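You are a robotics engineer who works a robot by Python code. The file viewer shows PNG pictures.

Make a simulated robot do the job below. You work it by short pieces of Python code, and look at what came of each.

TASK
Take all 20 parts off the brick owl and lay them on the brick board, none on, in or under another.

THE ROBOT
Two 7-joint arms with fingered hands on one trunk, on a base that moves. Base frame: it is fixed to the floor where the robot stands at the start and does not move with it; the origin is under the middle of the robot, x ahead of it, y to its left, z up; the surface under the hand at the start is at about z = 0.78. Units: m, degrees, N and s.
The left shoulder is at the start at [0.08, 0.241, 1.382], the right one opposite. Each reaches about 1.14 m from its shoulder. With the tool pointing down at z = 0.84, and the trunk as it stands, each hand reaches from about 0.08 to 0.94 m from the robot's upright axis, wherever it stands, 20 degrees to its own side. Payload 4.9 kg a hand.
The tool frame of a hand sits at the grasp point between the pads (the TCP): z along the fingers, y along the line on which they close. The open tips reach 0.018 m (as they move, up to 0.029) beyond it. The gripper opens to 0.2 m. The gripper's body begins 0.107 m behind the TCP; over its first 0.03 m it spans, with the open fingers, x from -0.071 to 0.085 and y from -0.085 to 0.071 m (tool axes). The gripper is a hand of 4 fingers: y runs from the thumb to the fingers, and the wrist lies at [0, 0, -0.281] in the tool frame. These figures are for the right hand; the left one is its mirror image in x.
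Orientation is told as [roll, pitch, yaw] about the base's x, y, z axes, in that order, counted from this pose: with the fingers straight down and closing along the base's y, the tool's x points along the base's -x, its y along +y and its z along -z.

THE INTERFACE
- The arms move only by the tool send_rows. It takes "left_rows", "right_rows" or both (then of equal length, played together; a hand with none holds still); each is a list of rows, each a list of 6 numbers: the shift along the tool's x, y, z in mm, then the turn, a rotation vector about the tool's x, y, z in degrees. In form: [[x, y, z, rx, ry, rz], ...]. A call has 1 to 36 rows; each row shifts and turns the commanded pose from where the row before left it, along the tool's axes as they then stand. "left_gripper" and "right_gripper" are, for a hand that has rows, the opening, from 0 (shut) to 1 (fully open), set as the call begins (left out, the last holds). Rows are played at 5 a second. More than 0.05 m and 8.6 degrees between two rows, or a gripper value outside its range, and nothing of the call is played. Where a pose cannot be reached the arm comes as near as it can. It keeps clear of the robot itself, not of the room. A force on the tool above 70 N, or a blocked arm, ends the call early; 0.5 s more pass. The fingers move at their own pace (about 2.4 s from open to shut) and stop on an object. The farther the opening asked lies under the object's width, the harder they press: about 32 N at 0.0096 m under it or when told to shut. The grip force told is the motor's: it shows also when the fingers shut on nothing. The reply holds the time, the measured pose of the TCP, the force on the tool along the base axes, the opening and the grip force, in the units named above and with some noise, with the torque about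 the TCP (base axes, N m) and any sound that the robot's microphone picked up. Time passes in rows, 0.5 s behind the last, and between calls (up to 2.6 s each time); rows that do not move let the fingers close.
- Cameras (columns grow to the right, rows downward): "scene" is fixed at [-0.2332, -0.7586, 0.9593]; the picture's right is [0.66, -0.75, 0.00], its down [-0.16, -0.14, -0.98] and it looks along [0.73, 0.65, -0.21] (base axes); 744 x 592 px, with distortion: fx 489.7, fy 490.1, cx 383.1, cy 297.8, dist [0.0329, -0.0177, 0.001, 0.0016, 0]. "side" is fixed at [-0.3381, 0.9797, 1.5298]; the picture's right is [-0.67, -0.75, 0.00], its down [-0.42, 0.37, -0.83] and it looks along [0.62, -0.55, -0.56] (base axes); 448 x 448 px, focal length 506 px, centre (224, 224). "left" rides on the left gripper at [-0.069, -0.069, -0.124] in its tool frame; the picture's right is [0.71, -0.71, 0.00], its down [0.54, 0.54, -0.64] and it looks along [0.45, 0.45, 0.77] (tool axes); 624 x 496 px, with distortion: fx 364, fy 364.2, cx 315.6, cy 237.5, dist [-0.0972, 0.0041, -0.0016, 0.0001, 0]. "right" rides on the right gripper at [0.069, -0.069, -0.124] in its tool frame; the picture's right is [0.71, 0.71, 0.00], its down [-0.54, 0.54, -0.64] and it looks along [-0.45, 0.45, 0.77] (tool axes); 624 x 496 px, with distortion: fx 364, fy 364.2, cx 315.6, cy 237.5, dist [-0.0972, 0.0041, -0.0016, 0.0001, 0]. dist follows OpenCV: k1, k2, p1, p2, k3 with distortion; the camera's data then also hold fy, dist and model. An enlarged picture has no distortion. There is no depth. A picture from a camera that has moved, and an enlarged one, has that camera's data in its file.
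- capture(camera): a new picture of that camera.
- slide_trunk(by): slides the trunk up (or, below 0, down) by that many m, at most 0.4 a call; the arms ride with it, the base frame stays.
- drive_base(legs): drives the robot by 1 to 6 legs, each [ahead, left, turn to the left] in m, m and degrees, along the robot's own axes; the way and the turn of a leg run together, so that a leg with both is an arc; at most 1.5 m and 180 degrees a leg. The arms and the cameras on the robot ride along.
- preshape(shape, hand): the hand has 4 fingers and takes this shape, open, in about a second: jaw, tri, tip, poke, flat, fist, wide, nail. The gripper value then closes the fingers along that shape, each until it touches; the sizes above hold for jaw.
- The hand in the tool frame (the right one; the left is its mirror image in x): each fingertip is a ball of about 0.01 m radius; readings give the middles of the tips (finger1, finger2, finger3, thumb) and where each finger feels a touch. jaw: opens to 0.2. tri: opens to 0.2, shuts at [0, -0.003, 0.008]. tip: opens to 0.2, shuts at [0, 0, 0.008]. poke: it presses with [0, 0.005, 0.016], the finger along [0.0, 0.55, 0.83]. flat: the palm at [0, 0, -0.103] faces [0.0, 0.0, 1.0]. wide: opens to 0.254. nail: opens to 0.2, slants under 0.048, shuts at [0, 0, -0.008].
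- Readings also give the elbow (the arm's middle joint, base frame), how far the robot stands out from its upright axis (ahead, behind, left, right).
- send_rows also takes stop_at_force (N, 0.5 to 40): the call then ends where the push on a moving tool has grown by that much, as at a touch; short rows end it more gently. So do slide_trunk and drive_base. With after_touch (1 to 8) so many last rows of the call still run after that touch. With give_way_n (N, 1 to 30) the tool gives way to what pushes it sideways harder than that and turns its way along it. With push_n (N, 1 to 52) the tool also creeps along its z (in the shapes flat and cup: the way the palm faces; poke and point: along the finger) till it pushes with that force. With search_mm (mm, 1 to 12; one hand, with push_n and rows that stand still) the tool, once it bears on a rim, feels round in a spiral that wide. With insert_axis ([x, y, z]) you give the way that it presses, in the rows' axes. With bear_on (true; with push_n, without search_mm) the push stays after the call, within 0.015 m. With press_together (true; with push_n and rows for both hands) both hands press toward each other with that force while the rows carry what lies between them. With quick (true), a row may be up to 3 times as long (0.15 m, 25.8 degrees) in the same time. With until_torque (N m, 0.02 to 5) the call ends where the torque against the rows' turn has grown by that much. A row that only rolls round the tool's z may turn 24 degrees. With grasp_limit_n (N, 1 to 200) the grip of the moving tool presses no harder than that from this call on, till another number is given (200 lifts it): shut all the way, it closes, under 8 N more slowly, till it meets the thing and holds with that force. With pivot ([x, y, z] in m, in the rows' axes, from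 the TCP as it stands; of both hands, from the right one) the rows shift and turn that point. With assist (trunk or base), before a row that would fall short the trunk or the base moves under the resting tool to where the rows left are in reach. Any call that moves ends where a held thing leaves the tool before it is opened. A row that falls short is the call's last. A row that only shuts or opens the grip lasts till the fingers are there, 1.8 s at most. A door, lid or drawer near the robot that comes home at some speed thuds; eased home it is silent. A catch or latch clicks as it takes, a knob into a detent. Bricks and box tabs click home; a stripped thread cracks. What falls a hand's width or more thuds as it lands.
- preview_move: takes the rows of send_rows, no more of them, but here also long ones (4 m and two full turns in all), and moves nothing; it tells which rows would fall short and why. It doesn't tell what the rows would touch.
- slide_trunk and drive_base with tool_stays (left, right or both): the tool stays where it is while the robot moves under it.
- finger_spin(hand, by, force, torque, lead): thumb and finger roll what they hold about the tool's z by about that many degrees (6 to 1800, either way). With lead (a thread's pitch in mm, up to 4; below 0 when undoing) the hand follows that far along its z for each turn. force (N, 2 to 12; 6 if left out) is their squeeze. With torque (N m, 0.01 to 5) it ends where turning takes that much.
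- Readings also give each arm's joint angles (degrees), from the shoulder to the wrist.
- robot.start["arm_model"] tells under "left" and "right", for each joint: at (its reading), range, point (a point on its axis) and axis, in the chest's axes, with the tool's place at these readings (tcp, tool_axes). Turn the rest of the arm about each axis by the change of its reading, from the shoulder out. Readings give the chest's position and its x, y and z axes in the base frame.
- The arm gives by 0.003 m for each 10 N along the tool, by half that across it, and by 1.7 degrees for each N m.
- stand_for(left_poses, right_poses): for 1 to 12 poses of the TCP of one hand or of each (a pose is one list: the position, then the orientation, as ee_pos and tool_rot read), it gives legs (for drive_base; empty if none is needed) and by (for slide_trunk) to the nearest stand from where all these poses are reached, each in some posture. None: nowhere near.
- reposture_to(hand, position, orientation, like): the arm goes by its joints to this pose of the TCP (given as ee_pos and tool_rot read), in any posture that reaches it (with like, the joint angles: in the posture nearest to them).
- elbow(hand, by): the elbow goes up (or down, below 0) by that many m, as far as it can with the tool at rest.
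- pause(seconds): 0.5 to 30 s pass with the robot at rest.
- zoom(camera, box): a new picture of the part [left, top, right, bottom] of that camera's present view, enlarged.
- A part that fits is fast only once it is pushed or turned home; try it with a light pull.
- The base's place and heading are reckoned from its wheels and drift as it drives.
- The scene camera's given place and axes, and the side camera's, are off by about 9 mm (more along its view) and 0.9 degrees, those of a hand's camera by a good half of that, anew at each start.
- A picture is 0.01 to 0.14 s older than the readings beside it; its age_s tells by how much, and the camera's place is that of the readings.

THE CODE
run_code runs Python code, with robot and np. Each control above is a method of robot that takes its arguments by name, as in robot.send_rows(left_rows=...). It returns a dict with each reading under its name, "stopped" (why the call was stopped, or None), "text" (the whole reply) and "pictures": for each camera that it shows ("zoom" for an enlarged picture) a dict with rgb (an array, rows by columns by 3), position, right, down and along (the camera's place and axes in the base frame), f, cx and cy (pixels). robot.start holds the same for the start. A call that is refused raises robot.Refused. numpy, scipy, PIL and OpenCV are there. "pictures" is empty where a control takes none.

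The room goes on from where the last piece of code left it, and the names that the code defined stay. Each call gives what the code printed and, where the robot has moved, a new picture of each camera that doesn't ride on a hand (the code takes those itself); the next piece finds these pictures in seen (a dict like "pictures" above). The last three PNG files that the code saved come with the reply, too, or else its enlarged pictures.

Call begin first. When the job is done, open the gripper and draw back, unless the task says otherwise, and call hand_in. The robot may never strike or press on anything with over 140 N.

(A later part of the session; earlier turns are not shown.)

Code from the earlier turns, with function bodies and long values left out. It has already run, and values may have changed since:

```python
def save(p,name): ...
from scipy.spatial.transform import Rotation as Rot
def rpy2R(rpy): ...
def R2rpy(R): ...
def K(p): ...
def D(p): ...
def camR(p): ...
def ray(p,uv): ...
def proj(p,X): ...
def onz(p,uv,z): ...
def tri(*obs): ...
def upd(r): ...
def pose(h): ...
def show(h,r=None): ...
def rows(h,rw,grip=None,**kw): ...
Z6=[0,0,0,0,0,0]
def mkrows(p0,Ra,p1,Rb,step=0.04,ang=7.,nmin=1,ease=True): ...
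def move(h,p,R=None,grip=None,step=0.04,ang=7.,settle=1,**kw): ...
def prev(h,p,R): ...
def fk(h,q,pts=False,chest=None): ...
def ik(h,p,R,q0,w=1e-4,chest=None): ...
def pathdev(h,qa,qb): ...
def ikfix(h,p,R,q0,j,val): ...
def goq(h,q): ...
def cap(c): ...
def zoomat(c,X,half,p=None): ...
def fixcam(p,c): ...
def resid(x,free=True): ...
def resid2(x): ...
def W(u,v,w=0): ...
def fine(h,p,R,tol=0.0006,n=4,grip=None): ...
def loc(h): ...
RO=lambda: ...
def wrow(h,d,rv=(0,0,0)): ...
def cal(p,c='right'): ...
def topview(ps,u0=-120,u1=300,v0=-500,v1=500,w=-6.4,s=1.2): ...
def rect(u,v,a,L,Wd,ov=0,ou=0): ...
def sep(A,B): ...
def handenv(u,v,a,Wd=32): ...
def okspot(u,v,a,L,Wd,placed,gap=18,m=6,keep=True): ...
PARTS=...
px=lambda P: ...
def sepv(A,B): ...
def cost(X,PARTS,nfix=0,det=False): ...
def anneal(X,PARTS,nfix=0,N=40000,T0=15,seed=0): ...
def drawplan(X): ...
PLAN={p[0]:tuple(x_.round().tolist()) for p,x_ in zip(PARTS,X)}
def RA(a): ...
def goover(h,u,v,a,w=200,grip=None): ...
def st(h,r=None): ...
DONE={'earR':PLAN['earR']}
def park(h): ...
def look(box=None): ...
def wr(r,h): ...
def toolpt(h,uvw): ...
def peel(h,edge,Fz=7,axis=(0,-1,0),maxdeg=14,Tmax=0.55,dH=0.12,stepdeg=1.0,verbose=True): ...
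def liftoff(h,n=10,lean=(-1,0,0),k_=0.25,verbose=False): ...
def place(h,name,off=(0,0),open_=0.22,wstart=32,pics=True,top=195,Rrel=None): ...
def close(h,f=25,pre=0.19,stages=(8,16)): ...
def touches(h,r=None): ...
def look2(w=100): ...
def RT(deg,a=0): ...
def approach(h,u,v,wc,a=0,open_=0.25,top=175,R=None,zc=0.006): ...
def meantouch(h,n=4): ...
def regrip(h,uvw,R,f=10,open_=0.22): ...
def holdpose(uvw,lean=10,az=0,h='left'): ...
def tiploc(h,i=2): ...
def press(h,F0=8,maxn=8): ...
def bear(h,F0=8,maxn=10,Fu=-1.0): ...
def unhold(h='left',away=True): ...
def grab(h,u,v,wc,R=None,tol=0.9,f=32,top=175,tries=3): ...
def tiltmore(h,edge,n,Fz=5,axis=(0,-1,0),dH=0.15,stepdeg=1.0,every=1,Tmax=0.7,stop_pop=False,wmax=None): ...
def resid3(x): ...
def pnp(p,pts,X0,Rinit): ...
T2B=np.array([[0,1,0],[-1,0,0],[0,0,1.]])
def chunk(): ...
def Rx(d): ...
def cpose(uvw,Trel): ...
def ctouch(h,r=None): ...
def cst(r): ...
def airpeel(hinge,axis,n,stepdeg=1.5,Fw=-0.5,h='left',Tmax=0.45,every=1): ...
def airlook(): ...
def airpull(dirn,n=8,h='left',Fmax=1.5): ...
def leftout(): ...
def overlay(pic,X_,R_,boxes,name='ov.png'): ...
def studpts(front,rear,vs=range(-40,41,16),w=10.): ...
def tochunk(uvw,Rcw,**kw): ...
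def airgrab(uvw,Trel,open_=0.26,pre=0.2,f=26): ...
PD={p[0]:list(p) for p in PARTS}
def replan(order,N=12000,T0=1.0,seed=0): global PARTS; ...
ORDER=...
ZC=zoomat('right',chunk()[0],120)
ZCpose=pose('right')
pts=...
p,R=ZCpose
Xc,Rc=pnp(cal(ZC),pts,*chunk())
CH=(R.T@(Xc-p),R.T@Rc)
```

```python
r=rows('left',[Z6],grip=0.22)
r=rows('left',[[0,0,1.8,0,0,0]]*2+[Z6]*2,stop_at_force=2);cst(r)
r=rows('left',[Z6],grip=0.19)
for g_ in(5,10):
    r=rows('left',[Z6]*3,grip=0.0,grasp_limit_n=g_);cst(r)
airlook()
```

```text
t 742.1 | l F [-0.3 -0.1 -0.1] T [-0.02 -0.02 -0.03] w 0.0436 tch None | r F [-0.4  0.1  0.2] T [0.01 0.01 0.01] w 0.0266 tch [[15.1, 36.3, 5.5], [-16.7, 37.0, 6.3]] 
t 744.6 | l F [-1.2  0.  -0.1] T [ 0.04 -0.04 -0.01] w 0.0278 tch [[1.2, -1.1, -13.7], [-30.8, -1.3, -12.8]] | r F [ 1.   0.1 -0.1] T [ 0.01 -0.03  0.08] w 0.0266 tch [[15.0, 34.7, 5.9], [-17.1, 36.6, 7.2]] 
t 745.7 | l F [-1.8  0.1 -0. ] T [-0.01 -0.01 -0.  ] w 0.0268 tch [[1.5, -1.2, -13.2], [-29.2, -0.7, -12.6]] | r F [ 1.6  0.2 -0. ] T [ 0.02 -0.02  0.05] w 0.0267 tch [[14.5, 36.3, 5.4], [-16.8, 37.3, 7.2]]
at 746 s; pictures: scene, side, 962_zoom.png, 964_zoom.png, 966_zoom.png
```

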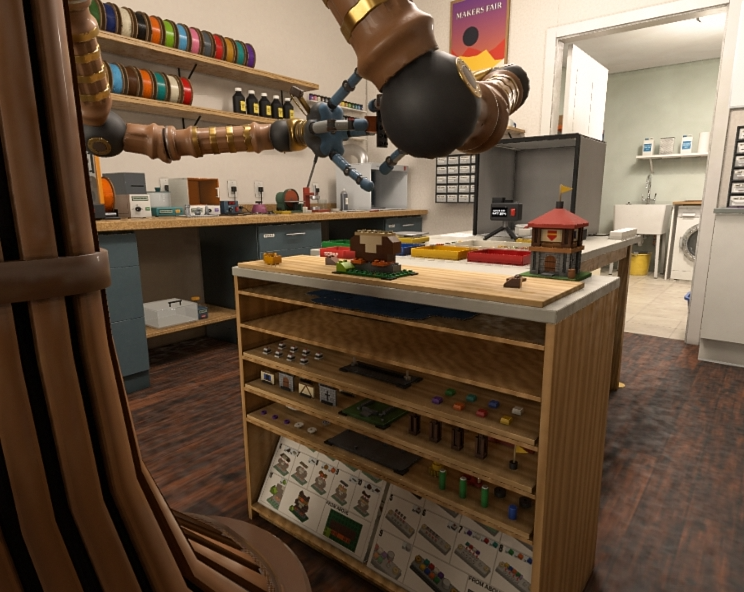

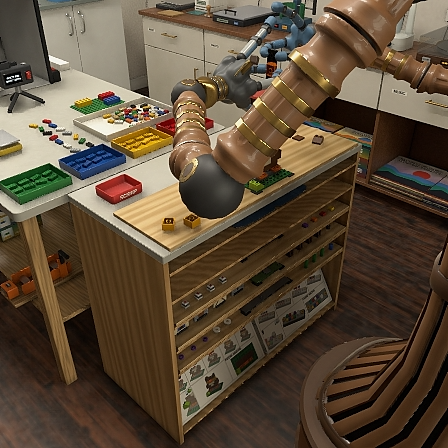

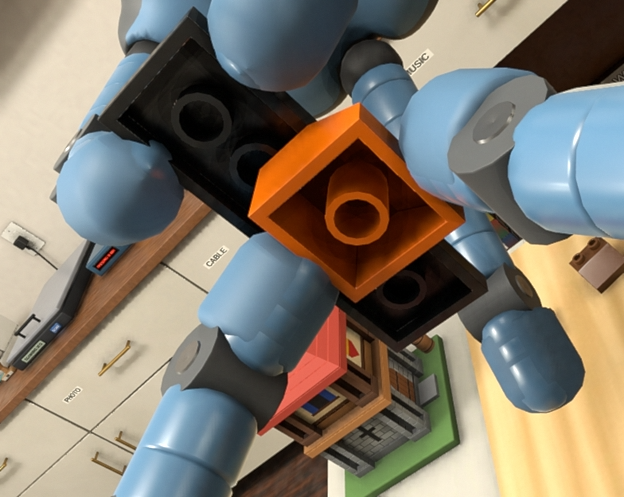

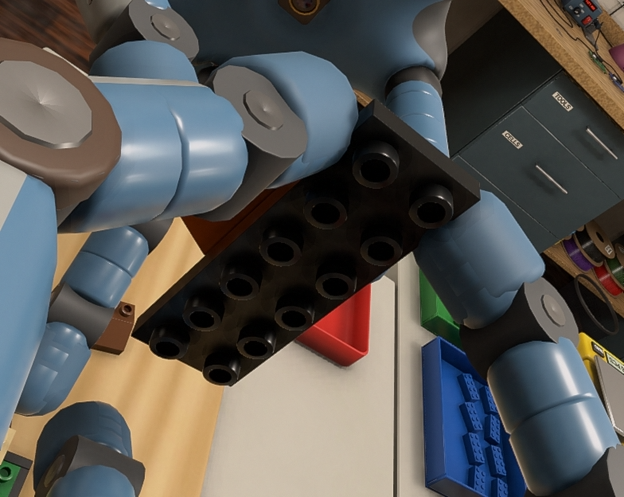

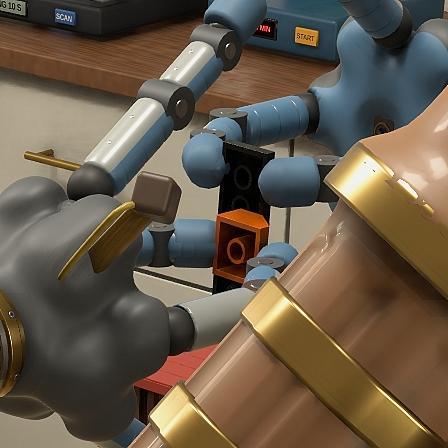

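```python
r=rows('left',[Z6]*2,grip=0.0,grasp_limit_n=16)
airpeel((-15,0,3),(0,1,0),18,every=2,Tmax=0.3)
airlook()
```

```text
0 t 747.8 | l F [-0.9  0.1  0.4] T [ 0.02 -0.06 -0.01] w 0.0272 tch [[-0.4, -0.1, -14.0], [-31.2, 0.1, -12.8]] | r F [ 1.1 -0.2  0.3] T [ 0.01 -0.    0.  ] w 0.0266 tch [[14.4, 36.4, 6.0], [-17.1, 36.6, 6.7]] ['heard: click']
1 t 748.8 | l F [-0.7  0.5 -0. ] T [ 0.01 -0.02 -0.01] w 0.0275 tch [[0.6, 0.8, -13.1], [-30.9, 0.5, -10.6]] | r F [ 0.6 -0.3 -0.8] T [ 0.03 -0.03  0.02] w 0.0266 tch [[14.7, 36.5, 5.7], [-16.9, 36.7, 6.7]] 
3 t 750.4 | l F [-0.7 -0.3 -0.1] T [-0.01 -0.05 -0.01] w 0.0276 tch [[-1.9, -0.4, -14.7], [-34.2, -0.7, -10.1]] | r F [0.7 0.6 0.4] T [0.01 0.03 0.03] w 0.0267 tch [[14.7, 34.9, 6.4], [-17.3, 36.9, 6.5]] ['heard: pop']
5 t 751.8 | l F [-0.4  0.1  0.4] T [-0.01 -0.01 -0.05] w 0.0276 tch [[-3.1, 0.1, -14.4], [-34.5, 0.0, -9.6]] | r F [ 0.2 -0.4 -0.3] T [-0.02  0.02  0.03] w 0.0266 tch [[14.9, 35.2, 5.4], [-17.6, 36.3, 6.9]] 
7 t 753.3 | l F [-0.7  0.4 -0.7] T [-0.   -0.02  0.02] w 0.0276 tch [[-3.4, -0.4, -14.4], [-34.7, -0.3, -7.4]] | r F [ 0.2 -0.1  0.1] T [-0.02 -0.01  0.03] w 0.0266 tch [[14.7, 36.2, 5.5], [-17.6, 36.9, 7.5]] 
9 t 754.7 | l F [-0.1 -0.1  0. ] T [ 0.   -0.01 -0.04] w 0.0276 tch [[-6.1, -0.9, -15.4], [-36.9, -0.0, -7.5]] | r F [-0.1 -0.   0.1] T [-0.07  0.04 -0.02] w 0.0266 tch [[14.5, 36.4, 7.1], [-17.9, 37.0, 6.9]] 
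11 t 756.1 | l F [ 1.  -0.2 -0.3] T [ 0.02 -0.02  0.02] w 0.0276 tch [[-4.6, -0.3, -16.1], [-35.4, 0.7, -5.6]] | r F [-1.2 -0.1  0.4] T [-0.01  0.02 -0.  ] w 0.0267 tch [[14.7, 36.2, 4.9], [-18.0, 36.4, 6.7]] 
13 t 757.9 | l F [ 0.3  0.8 -0.1] T [-0.01 -0.02 -0.  ] w 0.0274 tch [[-6.6, -1.7, -17.3], [-36.2, -1.8, -6.5]] | r F [-0.5 -1.1  0.2] T [0.02 0.05 0.02] w 0.0266 tch [[14.8, 36.7, 5.7], [-17.7, 36.7, 7.1]] 
15 t 759.4 | l F [ 0.5 -0.4 -0.5] T [0.04 0.06 0.01] w 0.0274 tch [[-7.1, -1.8, -16.3], [-35.4, -1.2, -3.3]] | r F [-0.3  0.1  0.4] T [-0.02  0.02 -0.02] w 0.0267 tch [[14.9, 36.0, 5.7], [-16.8, 36.8, 6.7]] 
17 t 760.9 | l F [-0.2  0.3 -0.2] T [ 0.    0.01 -0.  ] w 0.0274 tch [[-9.1, -2.5, -15.4], [-38.2, -1.4, -1.4]] | r F [-0.1 -0.3  0.2] T [-0.04  0.    0.04] w 0.0267 tch [[14.4, 35.8, 5.9], [-17.5, 36.3, 6.4]]
at 761 s; pictures: scene, side, 989_zoom.png, 991_zoom.png, 993_zoom.png
```

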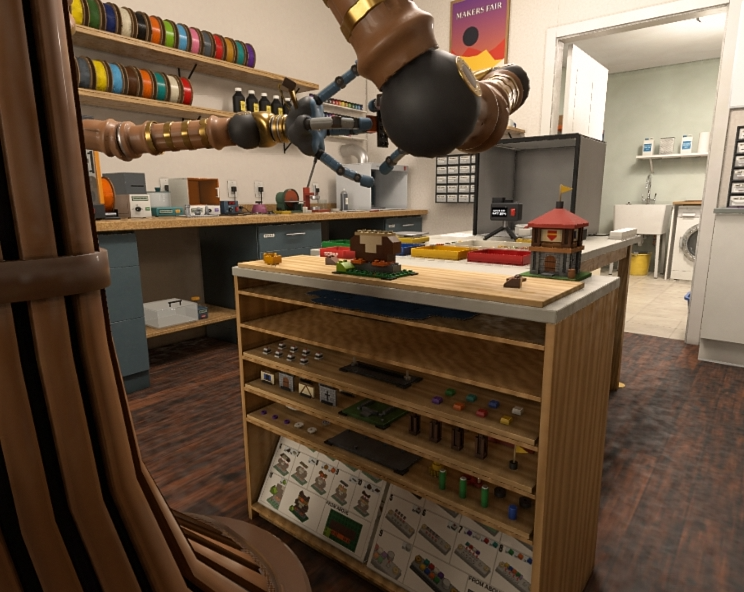

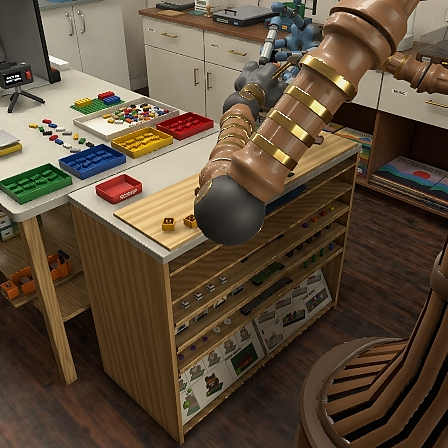

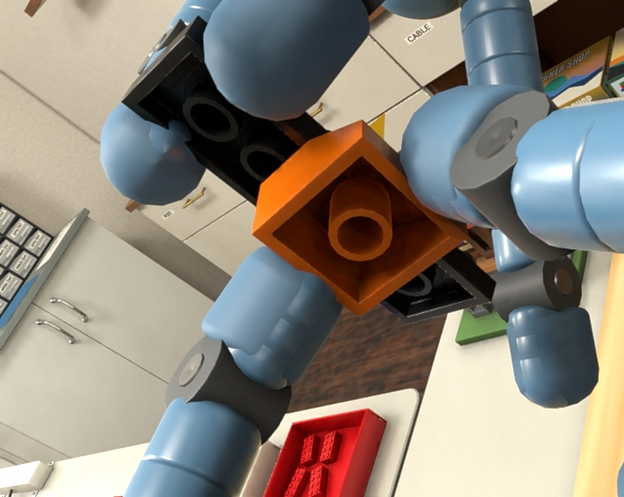

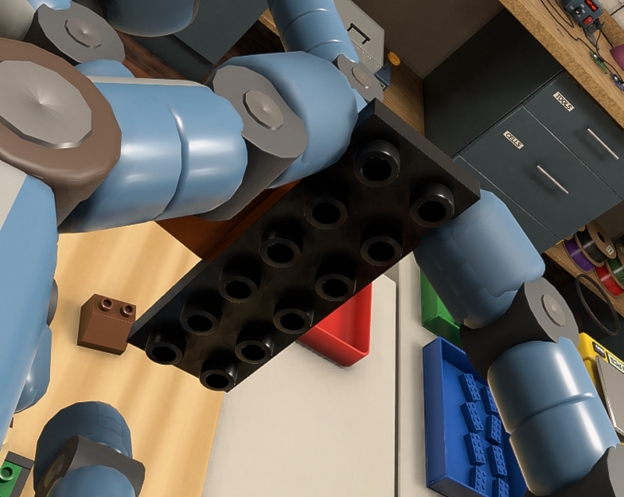

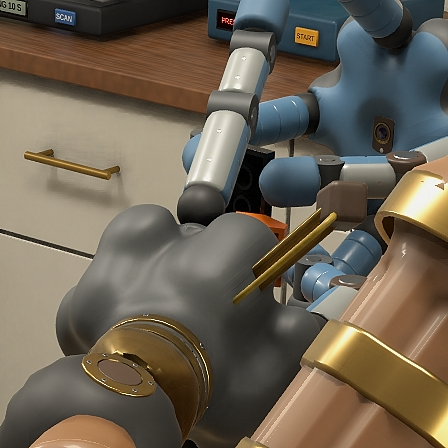

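```python
ok=airpull((-0.4,0,-1.5),n=7)
airlook()
```

```text
t 762.0 | l F [ 0.2  0.  -0.5] T [ 0.    0.01 -0.02] w 0.0274 tch [[-9.1, -1.1, -16.9], [-37.6, -1.6, -2.3]] | r F [0.2 0.1 0.1] T [-0.01  0.03  0.02] w 0.0266 tch [[14.6, 36.6, 5.2], [-18.1, 36.5, 7.4]] 
t 762.8 | l F [ 0.   0.2 -0.3] T [ 0.    0.03 -0.  ] w 0.0274 tch [[-9.8, -2.2, -20.1], [-38.6, -0.6, -5.1]] | r F [-0.   0.1 -0.2] T [0.02 0.02 0.02] w 0.0266 tch [[14.9, 36.7, 5.8], [-17.3, 36.8, 6.5]] 
t 763.7 | l F [-0.4  0.3 -0.3] T [ 0.01 -0.02 -0.03] w 0.0274 tch [[-9.7, -1.5, -21.2], [-38.5, -0.2, -7.2]] | r F [ 0.3 -0.1 -0.1] T [ 0.    0.02 -0.  ] w 0.0266 tch [[15.1, 36.2, 5.8], [-16.9, 36.3, 7.6]] 
t 764.6 | l F [-0.1  0.2 -0.2] T [-0.04  0.   -0.02] w 0.0274 tch [[-11.0, -1.6, -21.8], [-39.3, -0.0, -7.5]] | r F [0.1 0.1 0.2] T [ 0.   -0.01 -0.01] w 0.0266 tch [[14.5, 36.2, 5.9], [-17.6, 36.5, 7.3]] 
t 765.5 | l F [ 0.   0.1 -0.1] T [ 0.02 -0.    0.01] w 0.0274 tch [[-10.7, -1.3, -22.8], [-37.4, -1.0, -8.3]] | r F [-0.4 -0.  -0. ] T [ 0.01 -0.01 -0.03] w 0.0266 tch [[15.1, 36.5, 6.0], [-17.4, 37.6, 6.3]] 
t 766.4 | l F [-0.2  0.3 -0. ] T [ 0.    0.02 -0.02] w 0.0274 tch [[-9.3, -2.5, -23.7], [-37.9, -2.3, -9.0]] | r F [ 0.3 -0.1 -0. ] T [-0.    0.    0.02] w 0.0266 tch [[14.0, 36.4, 5.7], [-17.1, 36.9, 6.4]] 
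t 767.3 | l F [-0.1  0.2  0.3] T [-0.01  0.   -0.  ] w 0.0274 tch [[-12.0, -1.0, -25.0], [-39.4, -1.1, -11.5]] | r F [0.4 0.4 0.2] T [-0.   -0.01  0.  ] w 0.0266 tch [[14.3, 36.9, 5.7], [-17.4, 36.2, 6.7]]
at 767 s; pictures: scene, side, 1003_zoom.png, 1005_zoom.png, 1007_zoom.png
```

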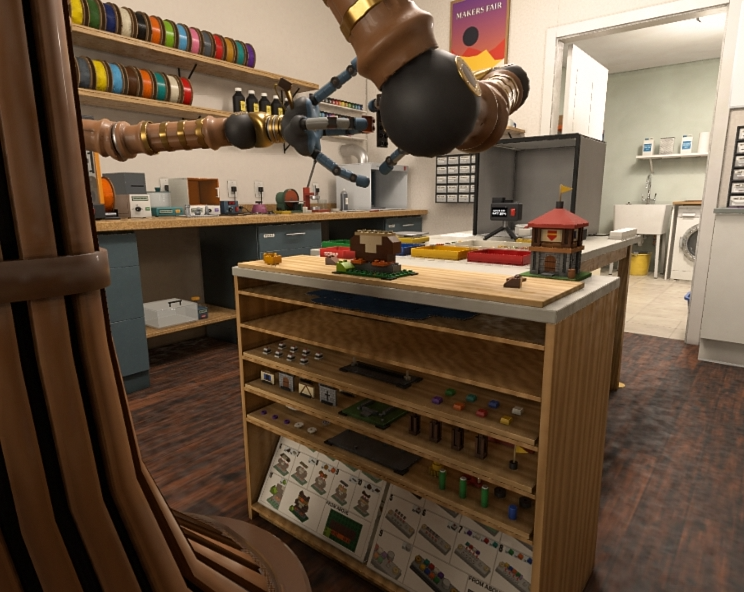

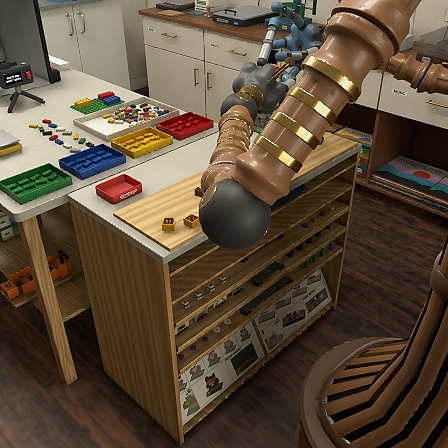

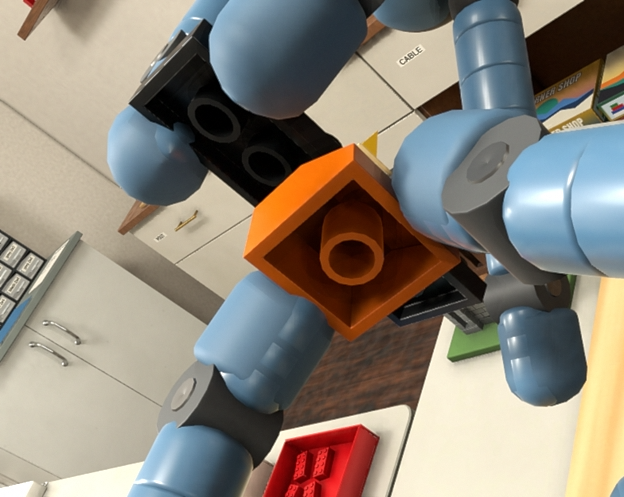

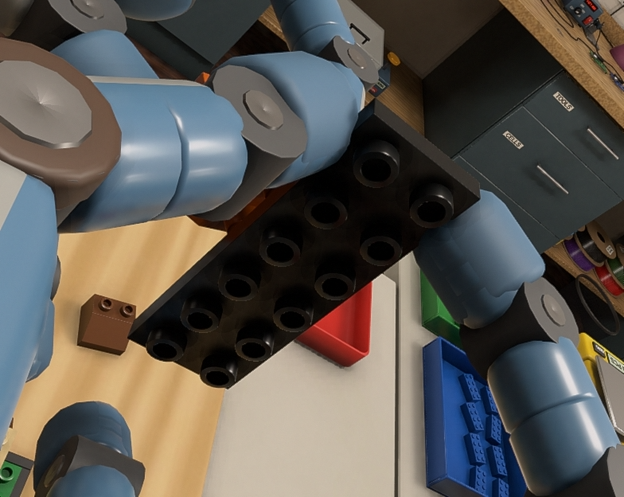

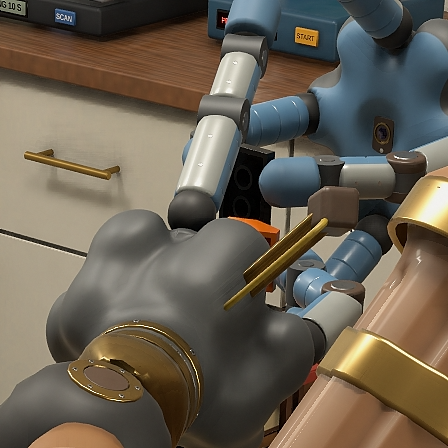

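```python
leftout()
r=rows('right',[Z6]*2,grip=0.0,grasp_limit_n=20)
move('right',W(0,-200,270),RA(0),ang=5,settle=1)
place('right','black',off=(-36,0),wstart=36)
park('right')
place('left','beak',wstart=46)
```

```text
[55.8, 108.8, -118.3, 121.4, 92.3, -56.3, 64.5] [0.3517, 0.577, 1.5737]
r 788.4 uvw [ -35.6 -238.    14.5] rot [0.0, 0.1, -80.3] F [ 0.6 -0.1 -0.5] T [-0.01  0.02  0.02] w 0.0263 g 19.7 tips [[21.5, 8.3], [-22.1, 7.1]] ['stopped in row 14 (right hand): the force on the tool changed by as much as was asked; the commanded pose now ']
r 791.5 uvw [ -34.7 -238.    78.4] rot [0.1, 0.1, -80.3] F [ 0.1 -0.3 -0.3] T [-0.01  0.04  0.01] w 0.0444 g 0.0 tips [[31.4, 7.9], [-31.4, 7.3]] 
l 804.9 uvw [ 75.3 122.9  22.8] rot [0.3, 0.0, -74.2] F [-0.2  0.3  0.4] T [ 0.01 -0.01  0.  ] w 0.0276 g 16.3 tips [[23.0, 7.2], [-23.0, 7.6]] ['stopped in row 14 (left hand): the force on the tool changed by as much as was asked; the commanded pose now l']
l 808.1 uvw [ 73.2 125.1  87.5] rot [0.3, -0.1, -74.2] F [ 0.2 -0.   0.1] T [-0.02  0.02 -0.04] w 0.0441 g 0.1 tips [[30.7, 7.6], [-32.2, 7.7]]
at 810 s; pictures: scene, side, 1023_zoom.png, 1035_zoom.png
```

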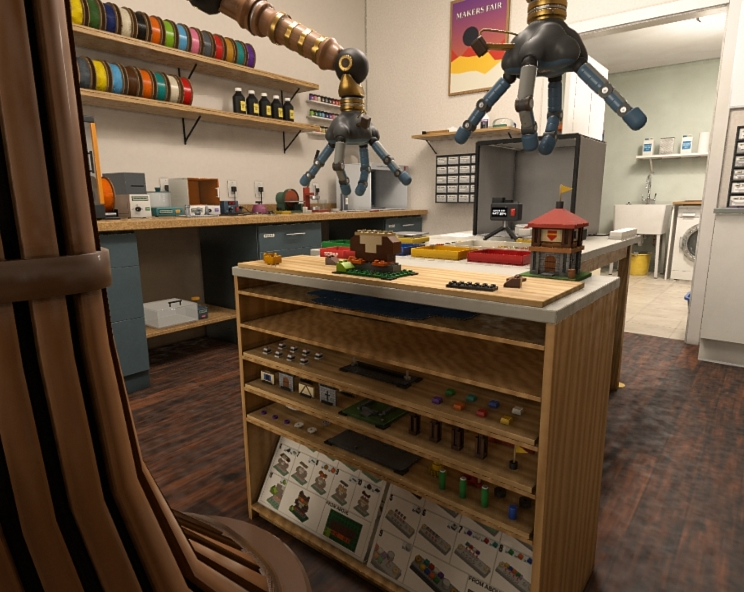

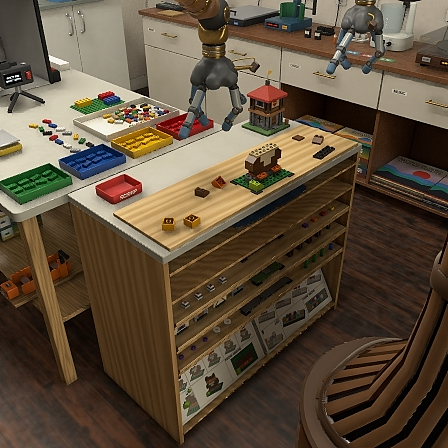

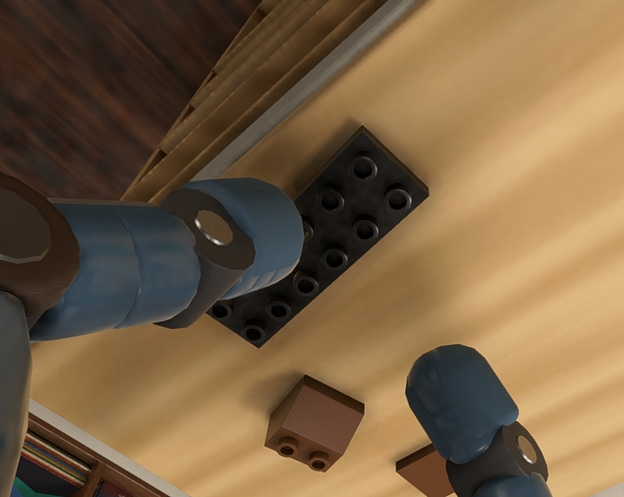

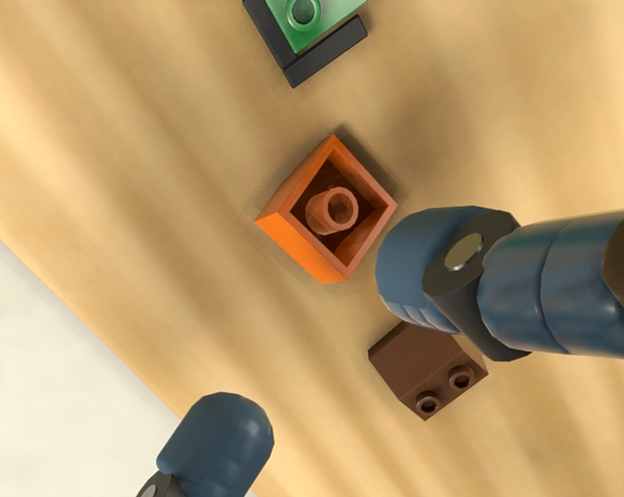

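```python
park('left')
upd(robot.preshape(shape='jaw',hand='right'));r=rows('right',[Z6],grip=0.42);print(r['right_fingertips'],r['right_grip_width'])
def RT(deg,a=0):
    return Rot.from_rotvec(RO().inv().apply([0,-1,0])*np.radians(deg)).as_matrix()@RA(a)
def meantouch(h,n=4):
    out=[]
    for k in range(n):
        r=rows(h,[Z6]);t=touches(h,r)
        if t and (not out or len(t)==len(out[0])): out.append(t)
    return np.mean(out,0).round(1) if out else None
if approach('right',1,-0.5,86.0,R=RT(-1.5,45),zc=0.008,open_=0.42,top=160):
    r=rows('right',[Z6],grip=0.35);st('right',r)
    for g_ in(5,10):
        r=rows('right',[Z6]*3,grip=0.0,grasp_limit_n=g_);st('right',r);print(r['right_fingertips'])
    print(meantouch('right'))
look2(80);zoomat('right',W(0,0,86),130)
```

```text
[[0.0506, 0.0, 0.0079], [-0.0002, 0.0512, 0.0081], [-0.0508, 0.0001, 0.0075], [-0.0002, -0.0531, 0.0075]] 0.0839
r 828.0 uvw [ 1.6  0.1 94.4] rot [-1.1, 1.1, -41.2] F [-0.1  0.1  0.1] T [-0.02  0.01  0.  ] w 0.0837 g 0.1 tips [[51.2, 8.1], [-51.9, 8.1]] 
r 829.1 uvw [ 1.7  0.1 94.4] rot [-1.1, 1.1, -41.2] F [-0.1  0.3 -0. ] T [-0.   -0.02  0.  ] w 0.0692 g 0.0 tips [[43.4, 7.6], [-43.3, 7.4]] 
r 831.0 uvw [ 1.6  0.1 94. ] rot [-1.1, 1.1, -41.2] F [-0.   0.   0.2] T [-0.05 -0.01 -0.03] w 0.0485 g 5.0 tips [[35.4, 7.0], [-30.0, 8.1]] 
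[[0.0285, -0.0014, 0.0075], [-0.0014, 0.0354, 0.007], [-0.0352, 0.0008, 0.007], [0.0001, -0.03, 0.0081]]
r 831.8 uvw [ 1.6  0.1 94.2] rot [-1.1, 1.0, -41.3] F [ 0.1  0.2 -0.3] T [-0.03 -0.01 -0.04] w 0.0457 g 9.9 tips [[35.5, 7.8], [-29.2, 7.3]] 
[[0.0271, -0.0025, 0.0068], [-0.0017, 0.0355, 0.0078], [-0.0344, 0.0015, 0.0074], [-0.0005, -0.0292, 0.0073]]
[[-11.5  18.1  87.4]
 [ 20.   24.1  85.8]
 [ 19.8 -23.8  85.6]
 [-11.8 -20.4  86.5]]
at 833 s; pictures: scene, side, 1057_zoom.png, 1058_zoom.png, 1060_zoom.png
```

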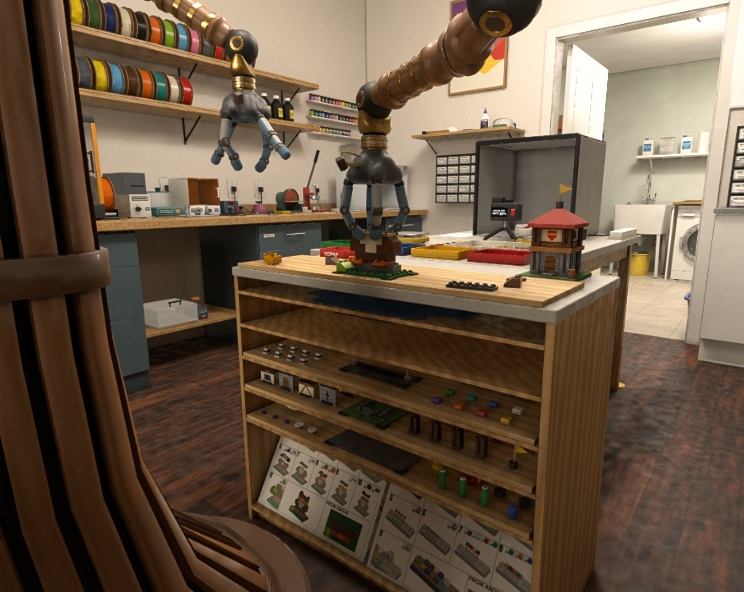

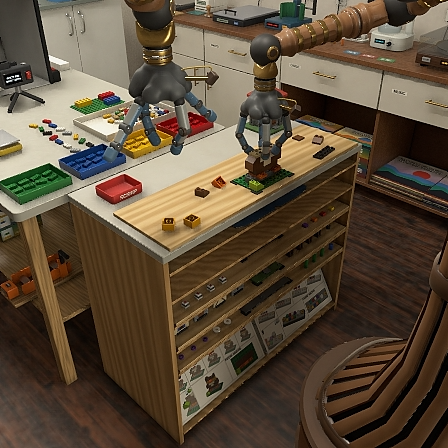

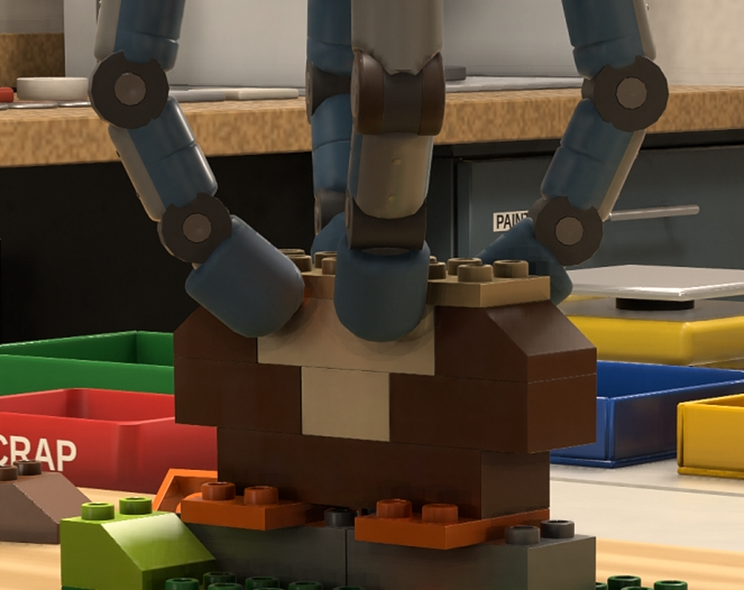

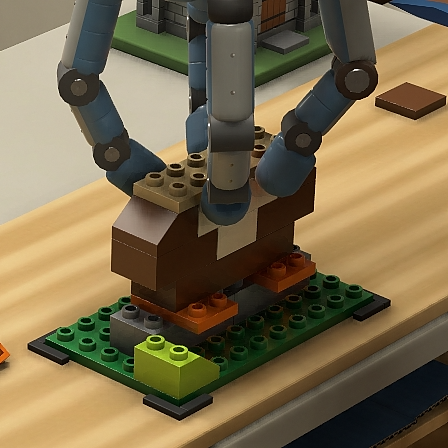

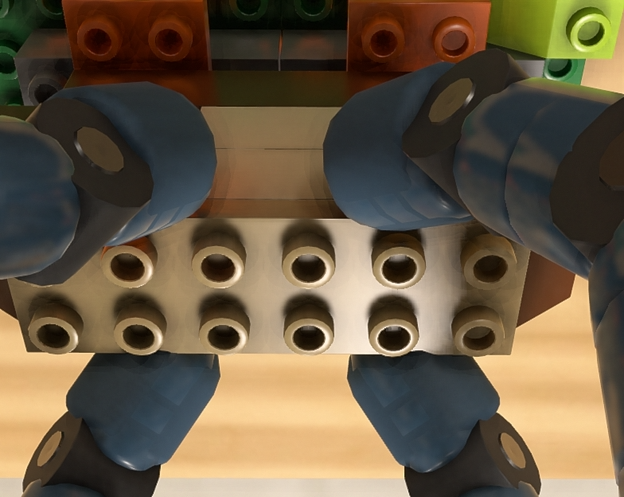

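```python
for g_ in(18,25,32):
    r=rows('right',[Z6]*2,grip=0.0,grasp_limit_n=g_);F,T=st('right',r);print(r['right_fingertips'],touches('right'))
    if F[2]>4: break
look()
```

```text
r 834.0 uvw [ 1.7  0.3 94.1] rot [-1.0, 1.2, -41.2] F [0.5 0.3 0.2] T [ 0.03 -0.05 -0.02] w 0.0461 g 17.7 tips [[34.2, 7.0], [-28.5, 6.5]] 
[[0.0263, -0.0021, 0.007], [-0.002, 0.0342, 0.007], [-0.0342, 0.0008, 0.0068], [-0.0002, -0.0285, 0.0065]] [[-12.3, 17.3, 88.0], [19.9, 23.0, 86.5], [20.3, -22.3, 86.2], [-11.4, -19.5, 87.9]]
r 834.8 uvw [ 1.6  0.2 94.1] rot [-1.0, 1.1, -41.3] F [ 0.1  0.4 -0.1] T [-0.   -0.06 -0.05] w 0.0452 g 25.5 tips [[33.2, 5.5], [-27.6, 7.0]] 
[[0.0249, -0.0037, 0.0058], [-0.0024, 0.0332, 0.0055], [-0.033, 0.0008, 0.0074], [-0.0007, -0.0276, 0.007]] [[-12.1, 15.0, 88.1], [19.4, 23.4, 87.1], [19.2, -22.3, 86.8], [-12.2, -18.5, 87.4]]
r 835.7 uvw [ 1.8 -0.  94.1] rot [-1.1, 1.1, -41.2] F [-0.1 -0.4 -0.3] T [ 0.01 -0.08 -0.07] w 0.0456 g 32.0 tips [[29.8, 4.6], [-26.4, 5.6]] 
[[0.0234, -0.0032, 0.0061], [-0.0068, 0.0298, 0.0046], [-0.033, 0.003, 0.0055], [0.0001, -0.0264, 0.0056]] [[-11.2, 14.1, 89.2], [20.8, 17.9, 87.9], [21.0, -21.1, 86.5], [-11.4, -18.4, 88.5]]
at 836 s; pictures: scene, side, 1065_zoom.png, 1066_zoom.png
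```

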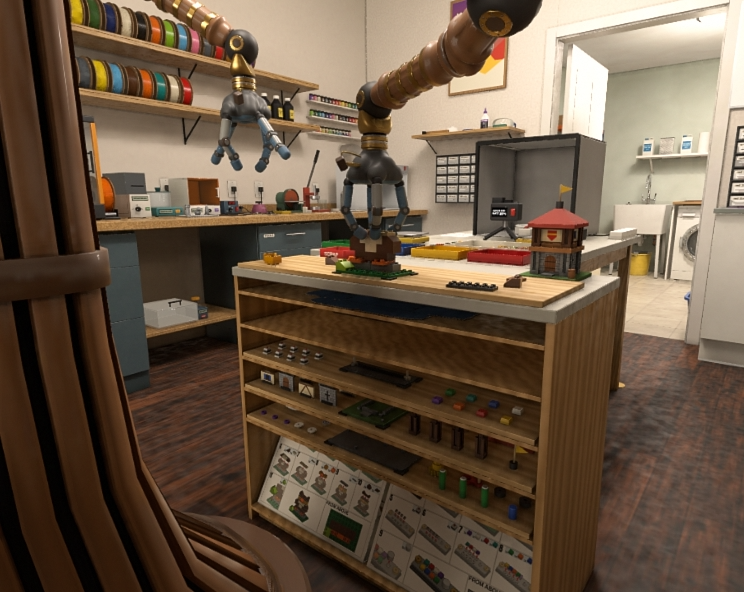

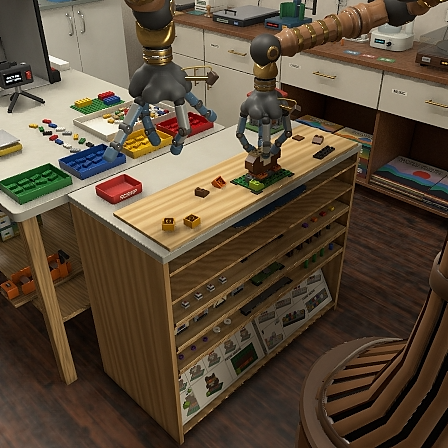

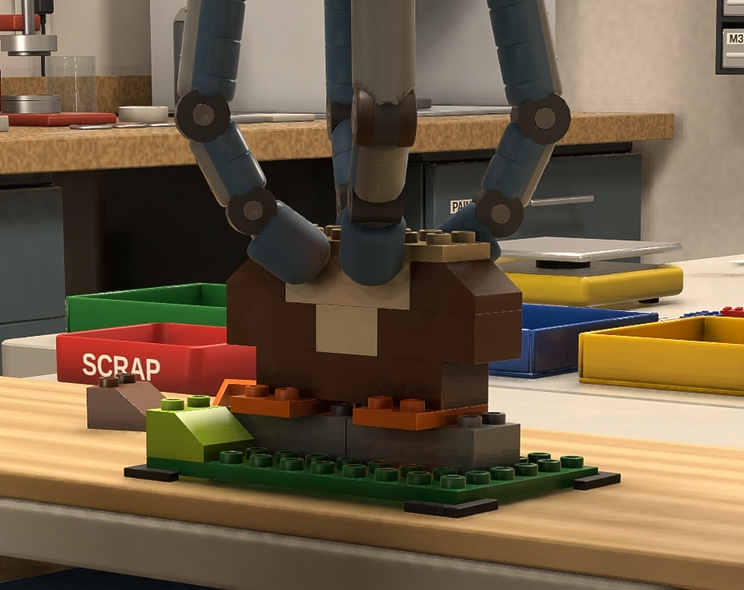

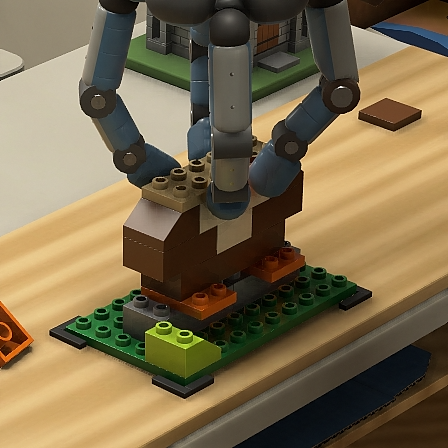

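```python
for k in range(4):
    r=rows('right',[wrow('right',[-0.5,0,-0.9]),Z6,Z6]);F,T=st('right',r)
    if F[2]>1.5: break
print(meantouch('right',2))
res=tiltmore('right',(-13.5,0,83.2),14,Fz=3,dH=0.07,stop_pop=True,wmax=90.5,Tmax=0.8);print(res)
look2(70);zoomat('right',W(0,0,86),130)
```

```text
r 836.8 uvw [ 0.2 -1.6 93.8] rot [-0.9, 1.1, -41.3] F [ 0.3 -0.3  0.5] T [ 0.04 -0.13 -0.04] w 0.0456 g 32.3 tips [[30.3, 5.1], [-26.4, 5.6]] 
r 837.9 uvw [-0.1 -0.7 92.7] rot [-1.0, 1.0, -41.4] F [-0.7 -2.2  1.1] T [ 0.04 -0.07 -0.07] w 0.0456 g 31.7 tips [[30.3, 5.1], [-26.4, 5.6]] 
r 839.0 uvw [-0.4 -0.8 92.5] rot [-0.9, 1.0, -41.4] F [-0.4 -0.9  2.1] T [ 0.02 -0.16 -0.06] w 0.0456 g 31.8 tips [[30.3, 5.1], [-26.4, 5.6]] 
[[-13.   15.   86.8]
 [ 18.7  17.1  84.4]
 [ 18.5 -22.6  83.6]
 [-13.4 -18.8  86.5]]
r 842.4 uvw [-0.6 -1.8 93.3] rot [-0.3, 0.5, -41.3] F [-1.4 -0.5  1.9] T [ 0.09 -0.01 -0.03] w 0.0456 g 31.3 tips [[30.3, 5.1], [-26.4, 5.6]] 
      [[-12.9, 14.5, 86.6], [19.1, 16.2, 87.1], [18.1, -24.0, 85.1], [-12.6, -19.6, 87.8]]
r 843.5 uvw [-1.7 -1.6 92.2] rot [0.5, -0.2, -41.4] F [-0.5 -0.1  3.1] T [0.08 0.11 0.04] w 0.0458 g 31.9 tips [[30.3, 5.1], [-26.4, 5.6]] 
      [[-14.4, 14.6, 84.4], [17.4, 16.0, 86.4], [17.3, -23.5, 84.3], [-13.9, -20.0, 85.9]]
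r 844.6 uvw [-2.2 -1.6 92.4] rot [1.2, -0.6, -41.2] F [-1.2 -0.5  1.2] T [ 0.08  0.21 -0.01] w 0.0459 g 32.5 tips [[30.3, 5.1], [-26.5, 4.8]] 
      [[-14.4, 14.4, 85.0], [17.1, 16.3, 88.2], [17.0, -23.7, 85.9], [-14.1, -19.3, 85.8]]
r 845.7 uvw [-1.1 -0.8 91.8] rot [1.6, -1.2, -41.2] F [-3.  -1.1  1.9] T [0.1  0.36 0.01] w 0.0453 g 31.5 tips [[30.5, 5.9], [-26.5, 4.8]] 
      [[-13.8, 15.0, 83.3], [18.4, 17.0, 88.4], [18.3, -22.3, 85.5], [-13.6, -19.4, 84.7]]
r 846.8 uvw [-2.4 -0.6 92.4] rot [2.3, -1.8, -41.2] F [-3.1 -0.8  2. ] T [ 0.15  0.49 -0.03] w 0.0452 g 32.3 tips [[30.5, 5.9], [-26.5, 4.8]] 
      [[-14.4, 15.1, 81.8], [16.5, 17.2, 89.0], [16.2, -23.0, 85.4], [-15.2, -19.4, 86.2]]
r 847.9 uvw [-2.7 -0.5 92.4] rot [2.9, -2.3, -41.3] F [-3.9 -0.6  1.9] T [0.15 0.53 0.01] w 0.0459 g 32.2 tips [[30.5, 5.9], [-26.5, 4.8]] 
      [[-14.5, 15.8, 82.1], [16.5, 17.1, 88.4], [16.6, -21.6, 87.1], [-14.5, -18.9, 85.9]]
r 849.0 uvw [-2.5 -0.2 92.3] rot [3.5, -2.9, -41.2] F [-5.  -1.4  4. ] T [ 0.14  0.6  -0.01] w 0.0457 g 31.8 tips [[30.5, 5.9], [-26.5, 4.8]] ['heard: pop, pop']
      [[-13.7, 15.2, 80.9], [17.3, 16.9, 89.7], [16.7, -21.8, 87.7], [-15.4, -18.3, 85.2]]
pop
at 849 s; pictures: scene, side, 1081_zoom.png, 1082_zoom.png, 1084_zoom.png
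```

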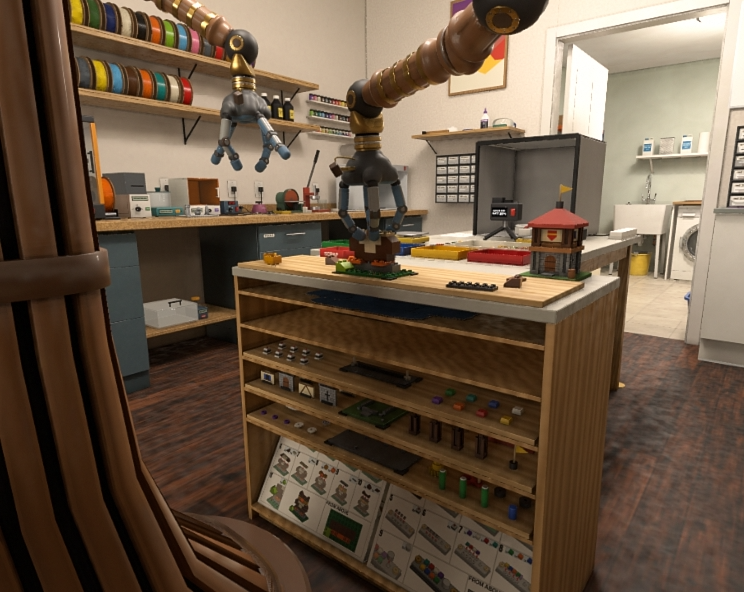

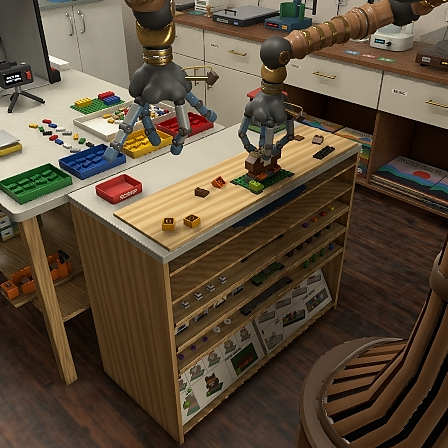

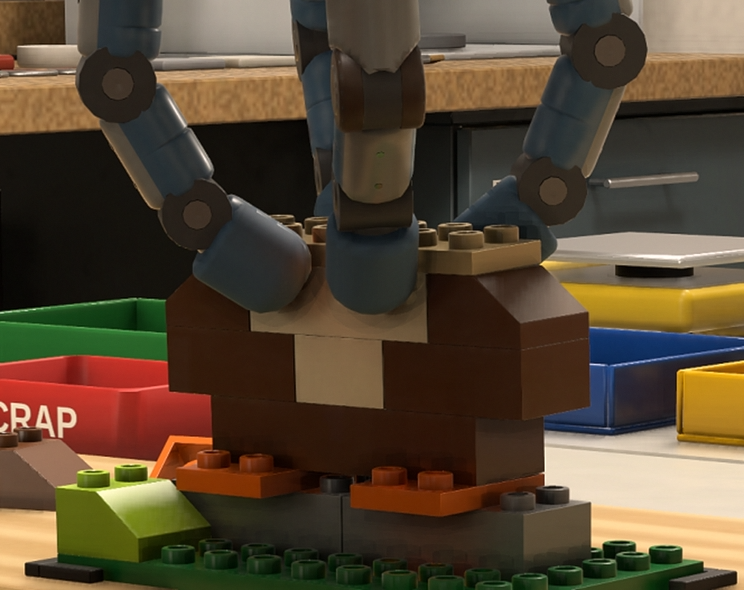

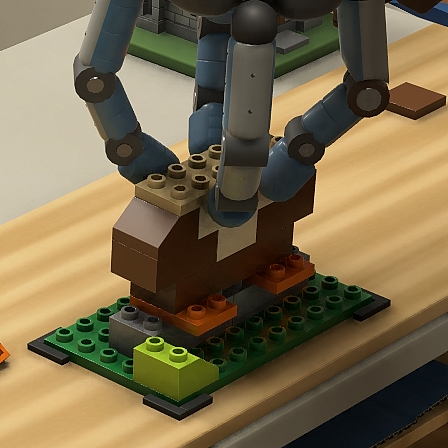

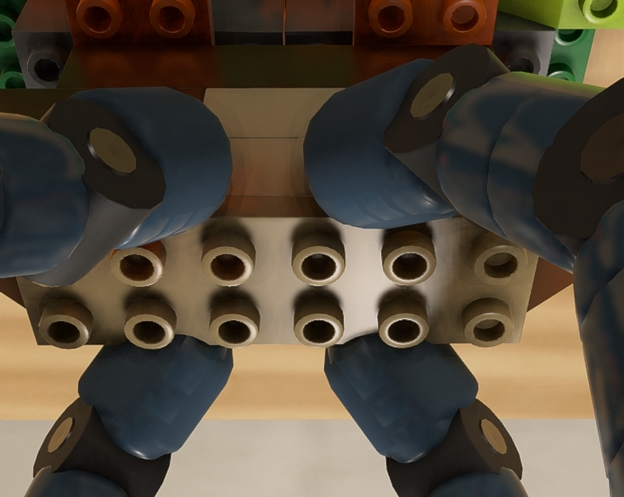

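```python
robot.zoom(camera='scene',box=[365,228,420,272]);robot.zoom(camera='side',box=[232,145,282,195])
p=cap('left');print(proj(p,W(0,48,50)))
zoomat('left',W(0,48,50),55,p)
```

```text
[[ -20.8923 -143.293 ]]
at 849 s; pictures: 1086_zoom.png, 1087_zoom.png, 1089_zoom.png
```

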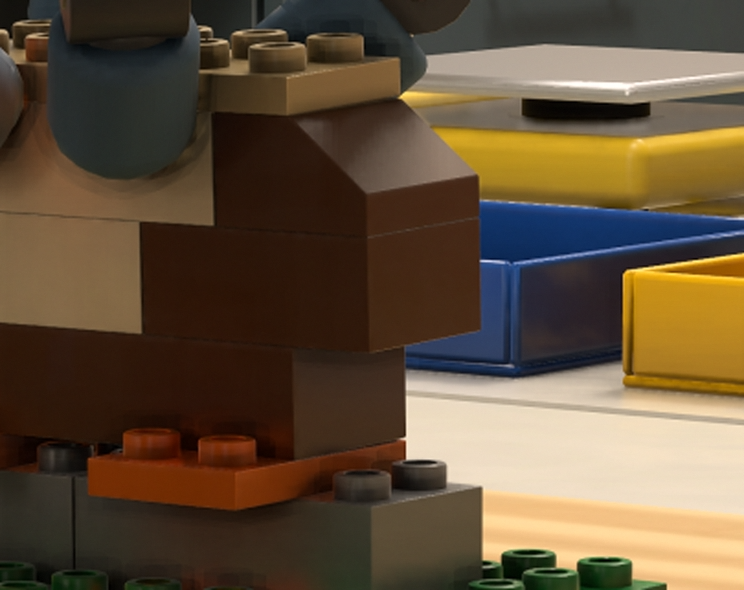

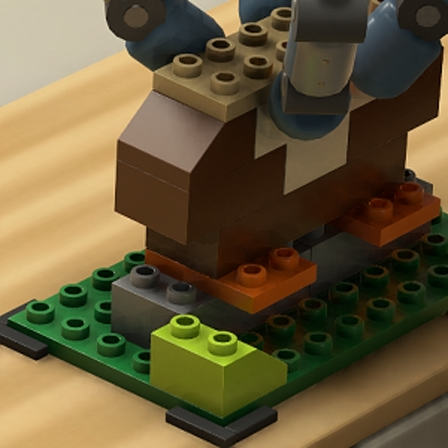

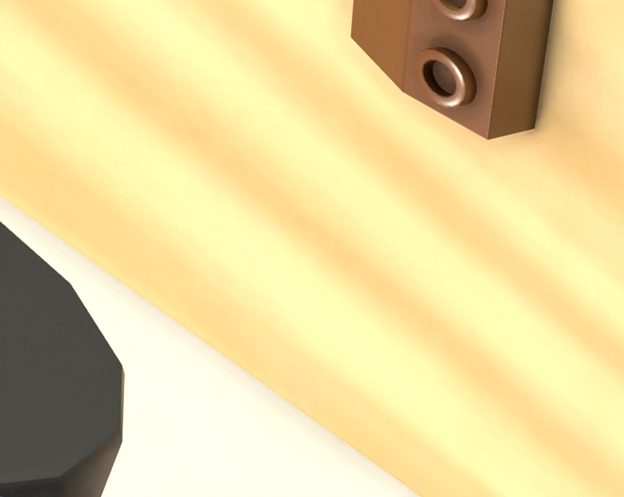

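```python
def setforce(h,Ft,n=8,gain=(0.3,0.15,0.25),tol=0.8,verbose=True):
    r=rows(h,[Z6,Z6]);F,T=wr(r,h)
    for k in range(n):
        if np.abs(F-Ft).max()<tol: break
        r=rows(h,[wrow(h,np.clip((F-Ft)*gain,-1.2,1.2)),Z6,Z6]);F,T=wr(r,h)
        if verbose or 'heard' in r['text']: st(h,r);print('     ',touches(h,r))
    return F,T
setforce('right',np.array([-8.5,0,4.5]))
res=tiltmore('right',(-13.5,0,83.2),4,Fz=4.5,dH=0.068,stop_pop=True,wmax=91.5,Tmax=0.9,stepdeg=0.8);print(res)
robot.zoom(camera='scene',box=[365,228,420,272]);robot.zoom(camera='side',box=[232,145,282,195]);zoomat('right',W(0,0,86),130)
```

```text
r 851.0 uvw [-2.3 -0.3 92.1] rot [3.5, -2.9, -41.2] F [-5.8 -0.7  4. ] T [ 0.08  0.64 -0.03] w 0.0457 g 32.2 tips [[30.5, 5.9], [-26.5, 4.8]] 
      [[-13.3, 15.5, 80.2], [17.2, 17.2, 88.7], [16.8, -22.1, 87.2], [-14.4, -18.5, 85.1]]
r 852.1 uvw [-3.1 -1.  92.4] rot [3.5, -2.9, -41.3] F [-7.6 -1.3  2.3] T [ 0.08  0.67 -0.07] w 0.0457 g 31.6 tips [[30.5, 5.9], [-26.5, 4.8]] 
      [[-15.0, 14.8, 80.5], [16.5, 16.8, 89.3], [16.5, -23.1, 87.8], [-15.5, -18.6, 85.2]]
r 853.2 uvw [-3.1 -1.2 92.4] rot [3.5, -3.0, -41.3] F [-7.7  0.7  4.3] T [ 0.1   0.64 -0.07] w 0.0456 g 31.7 tips [[30.5, 5.9], [-25.7, 5.2]] 
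      [[-15.6, 14.1, 80.7], [15.8, 16.2, 88.8], [16.1, -22.9, 87.7], [-15.8, -18.6, 85.1]]
r 855.2 uvw [-3.2 -1.2 92.4] rot [4.0, -3.4, -41.3] F [-8.3  1.3  7.1] T [ 0.17  0.74 -0.07] w 0.0456 g 32.2 tips [[30.5, 5.9], [-25.8, 5.5]] ['heard: pop']
      [[-15.4, 13.8, 79.2], [16.0, 16.6, 89.0], [16.9, -22.6, 88.1], [-15.0, -19.3, 84.6]]
pop
at 855 s; pictures: scene, side, 1096_zoom.png, 1097_zoom.png, 1099_zoom.png
```

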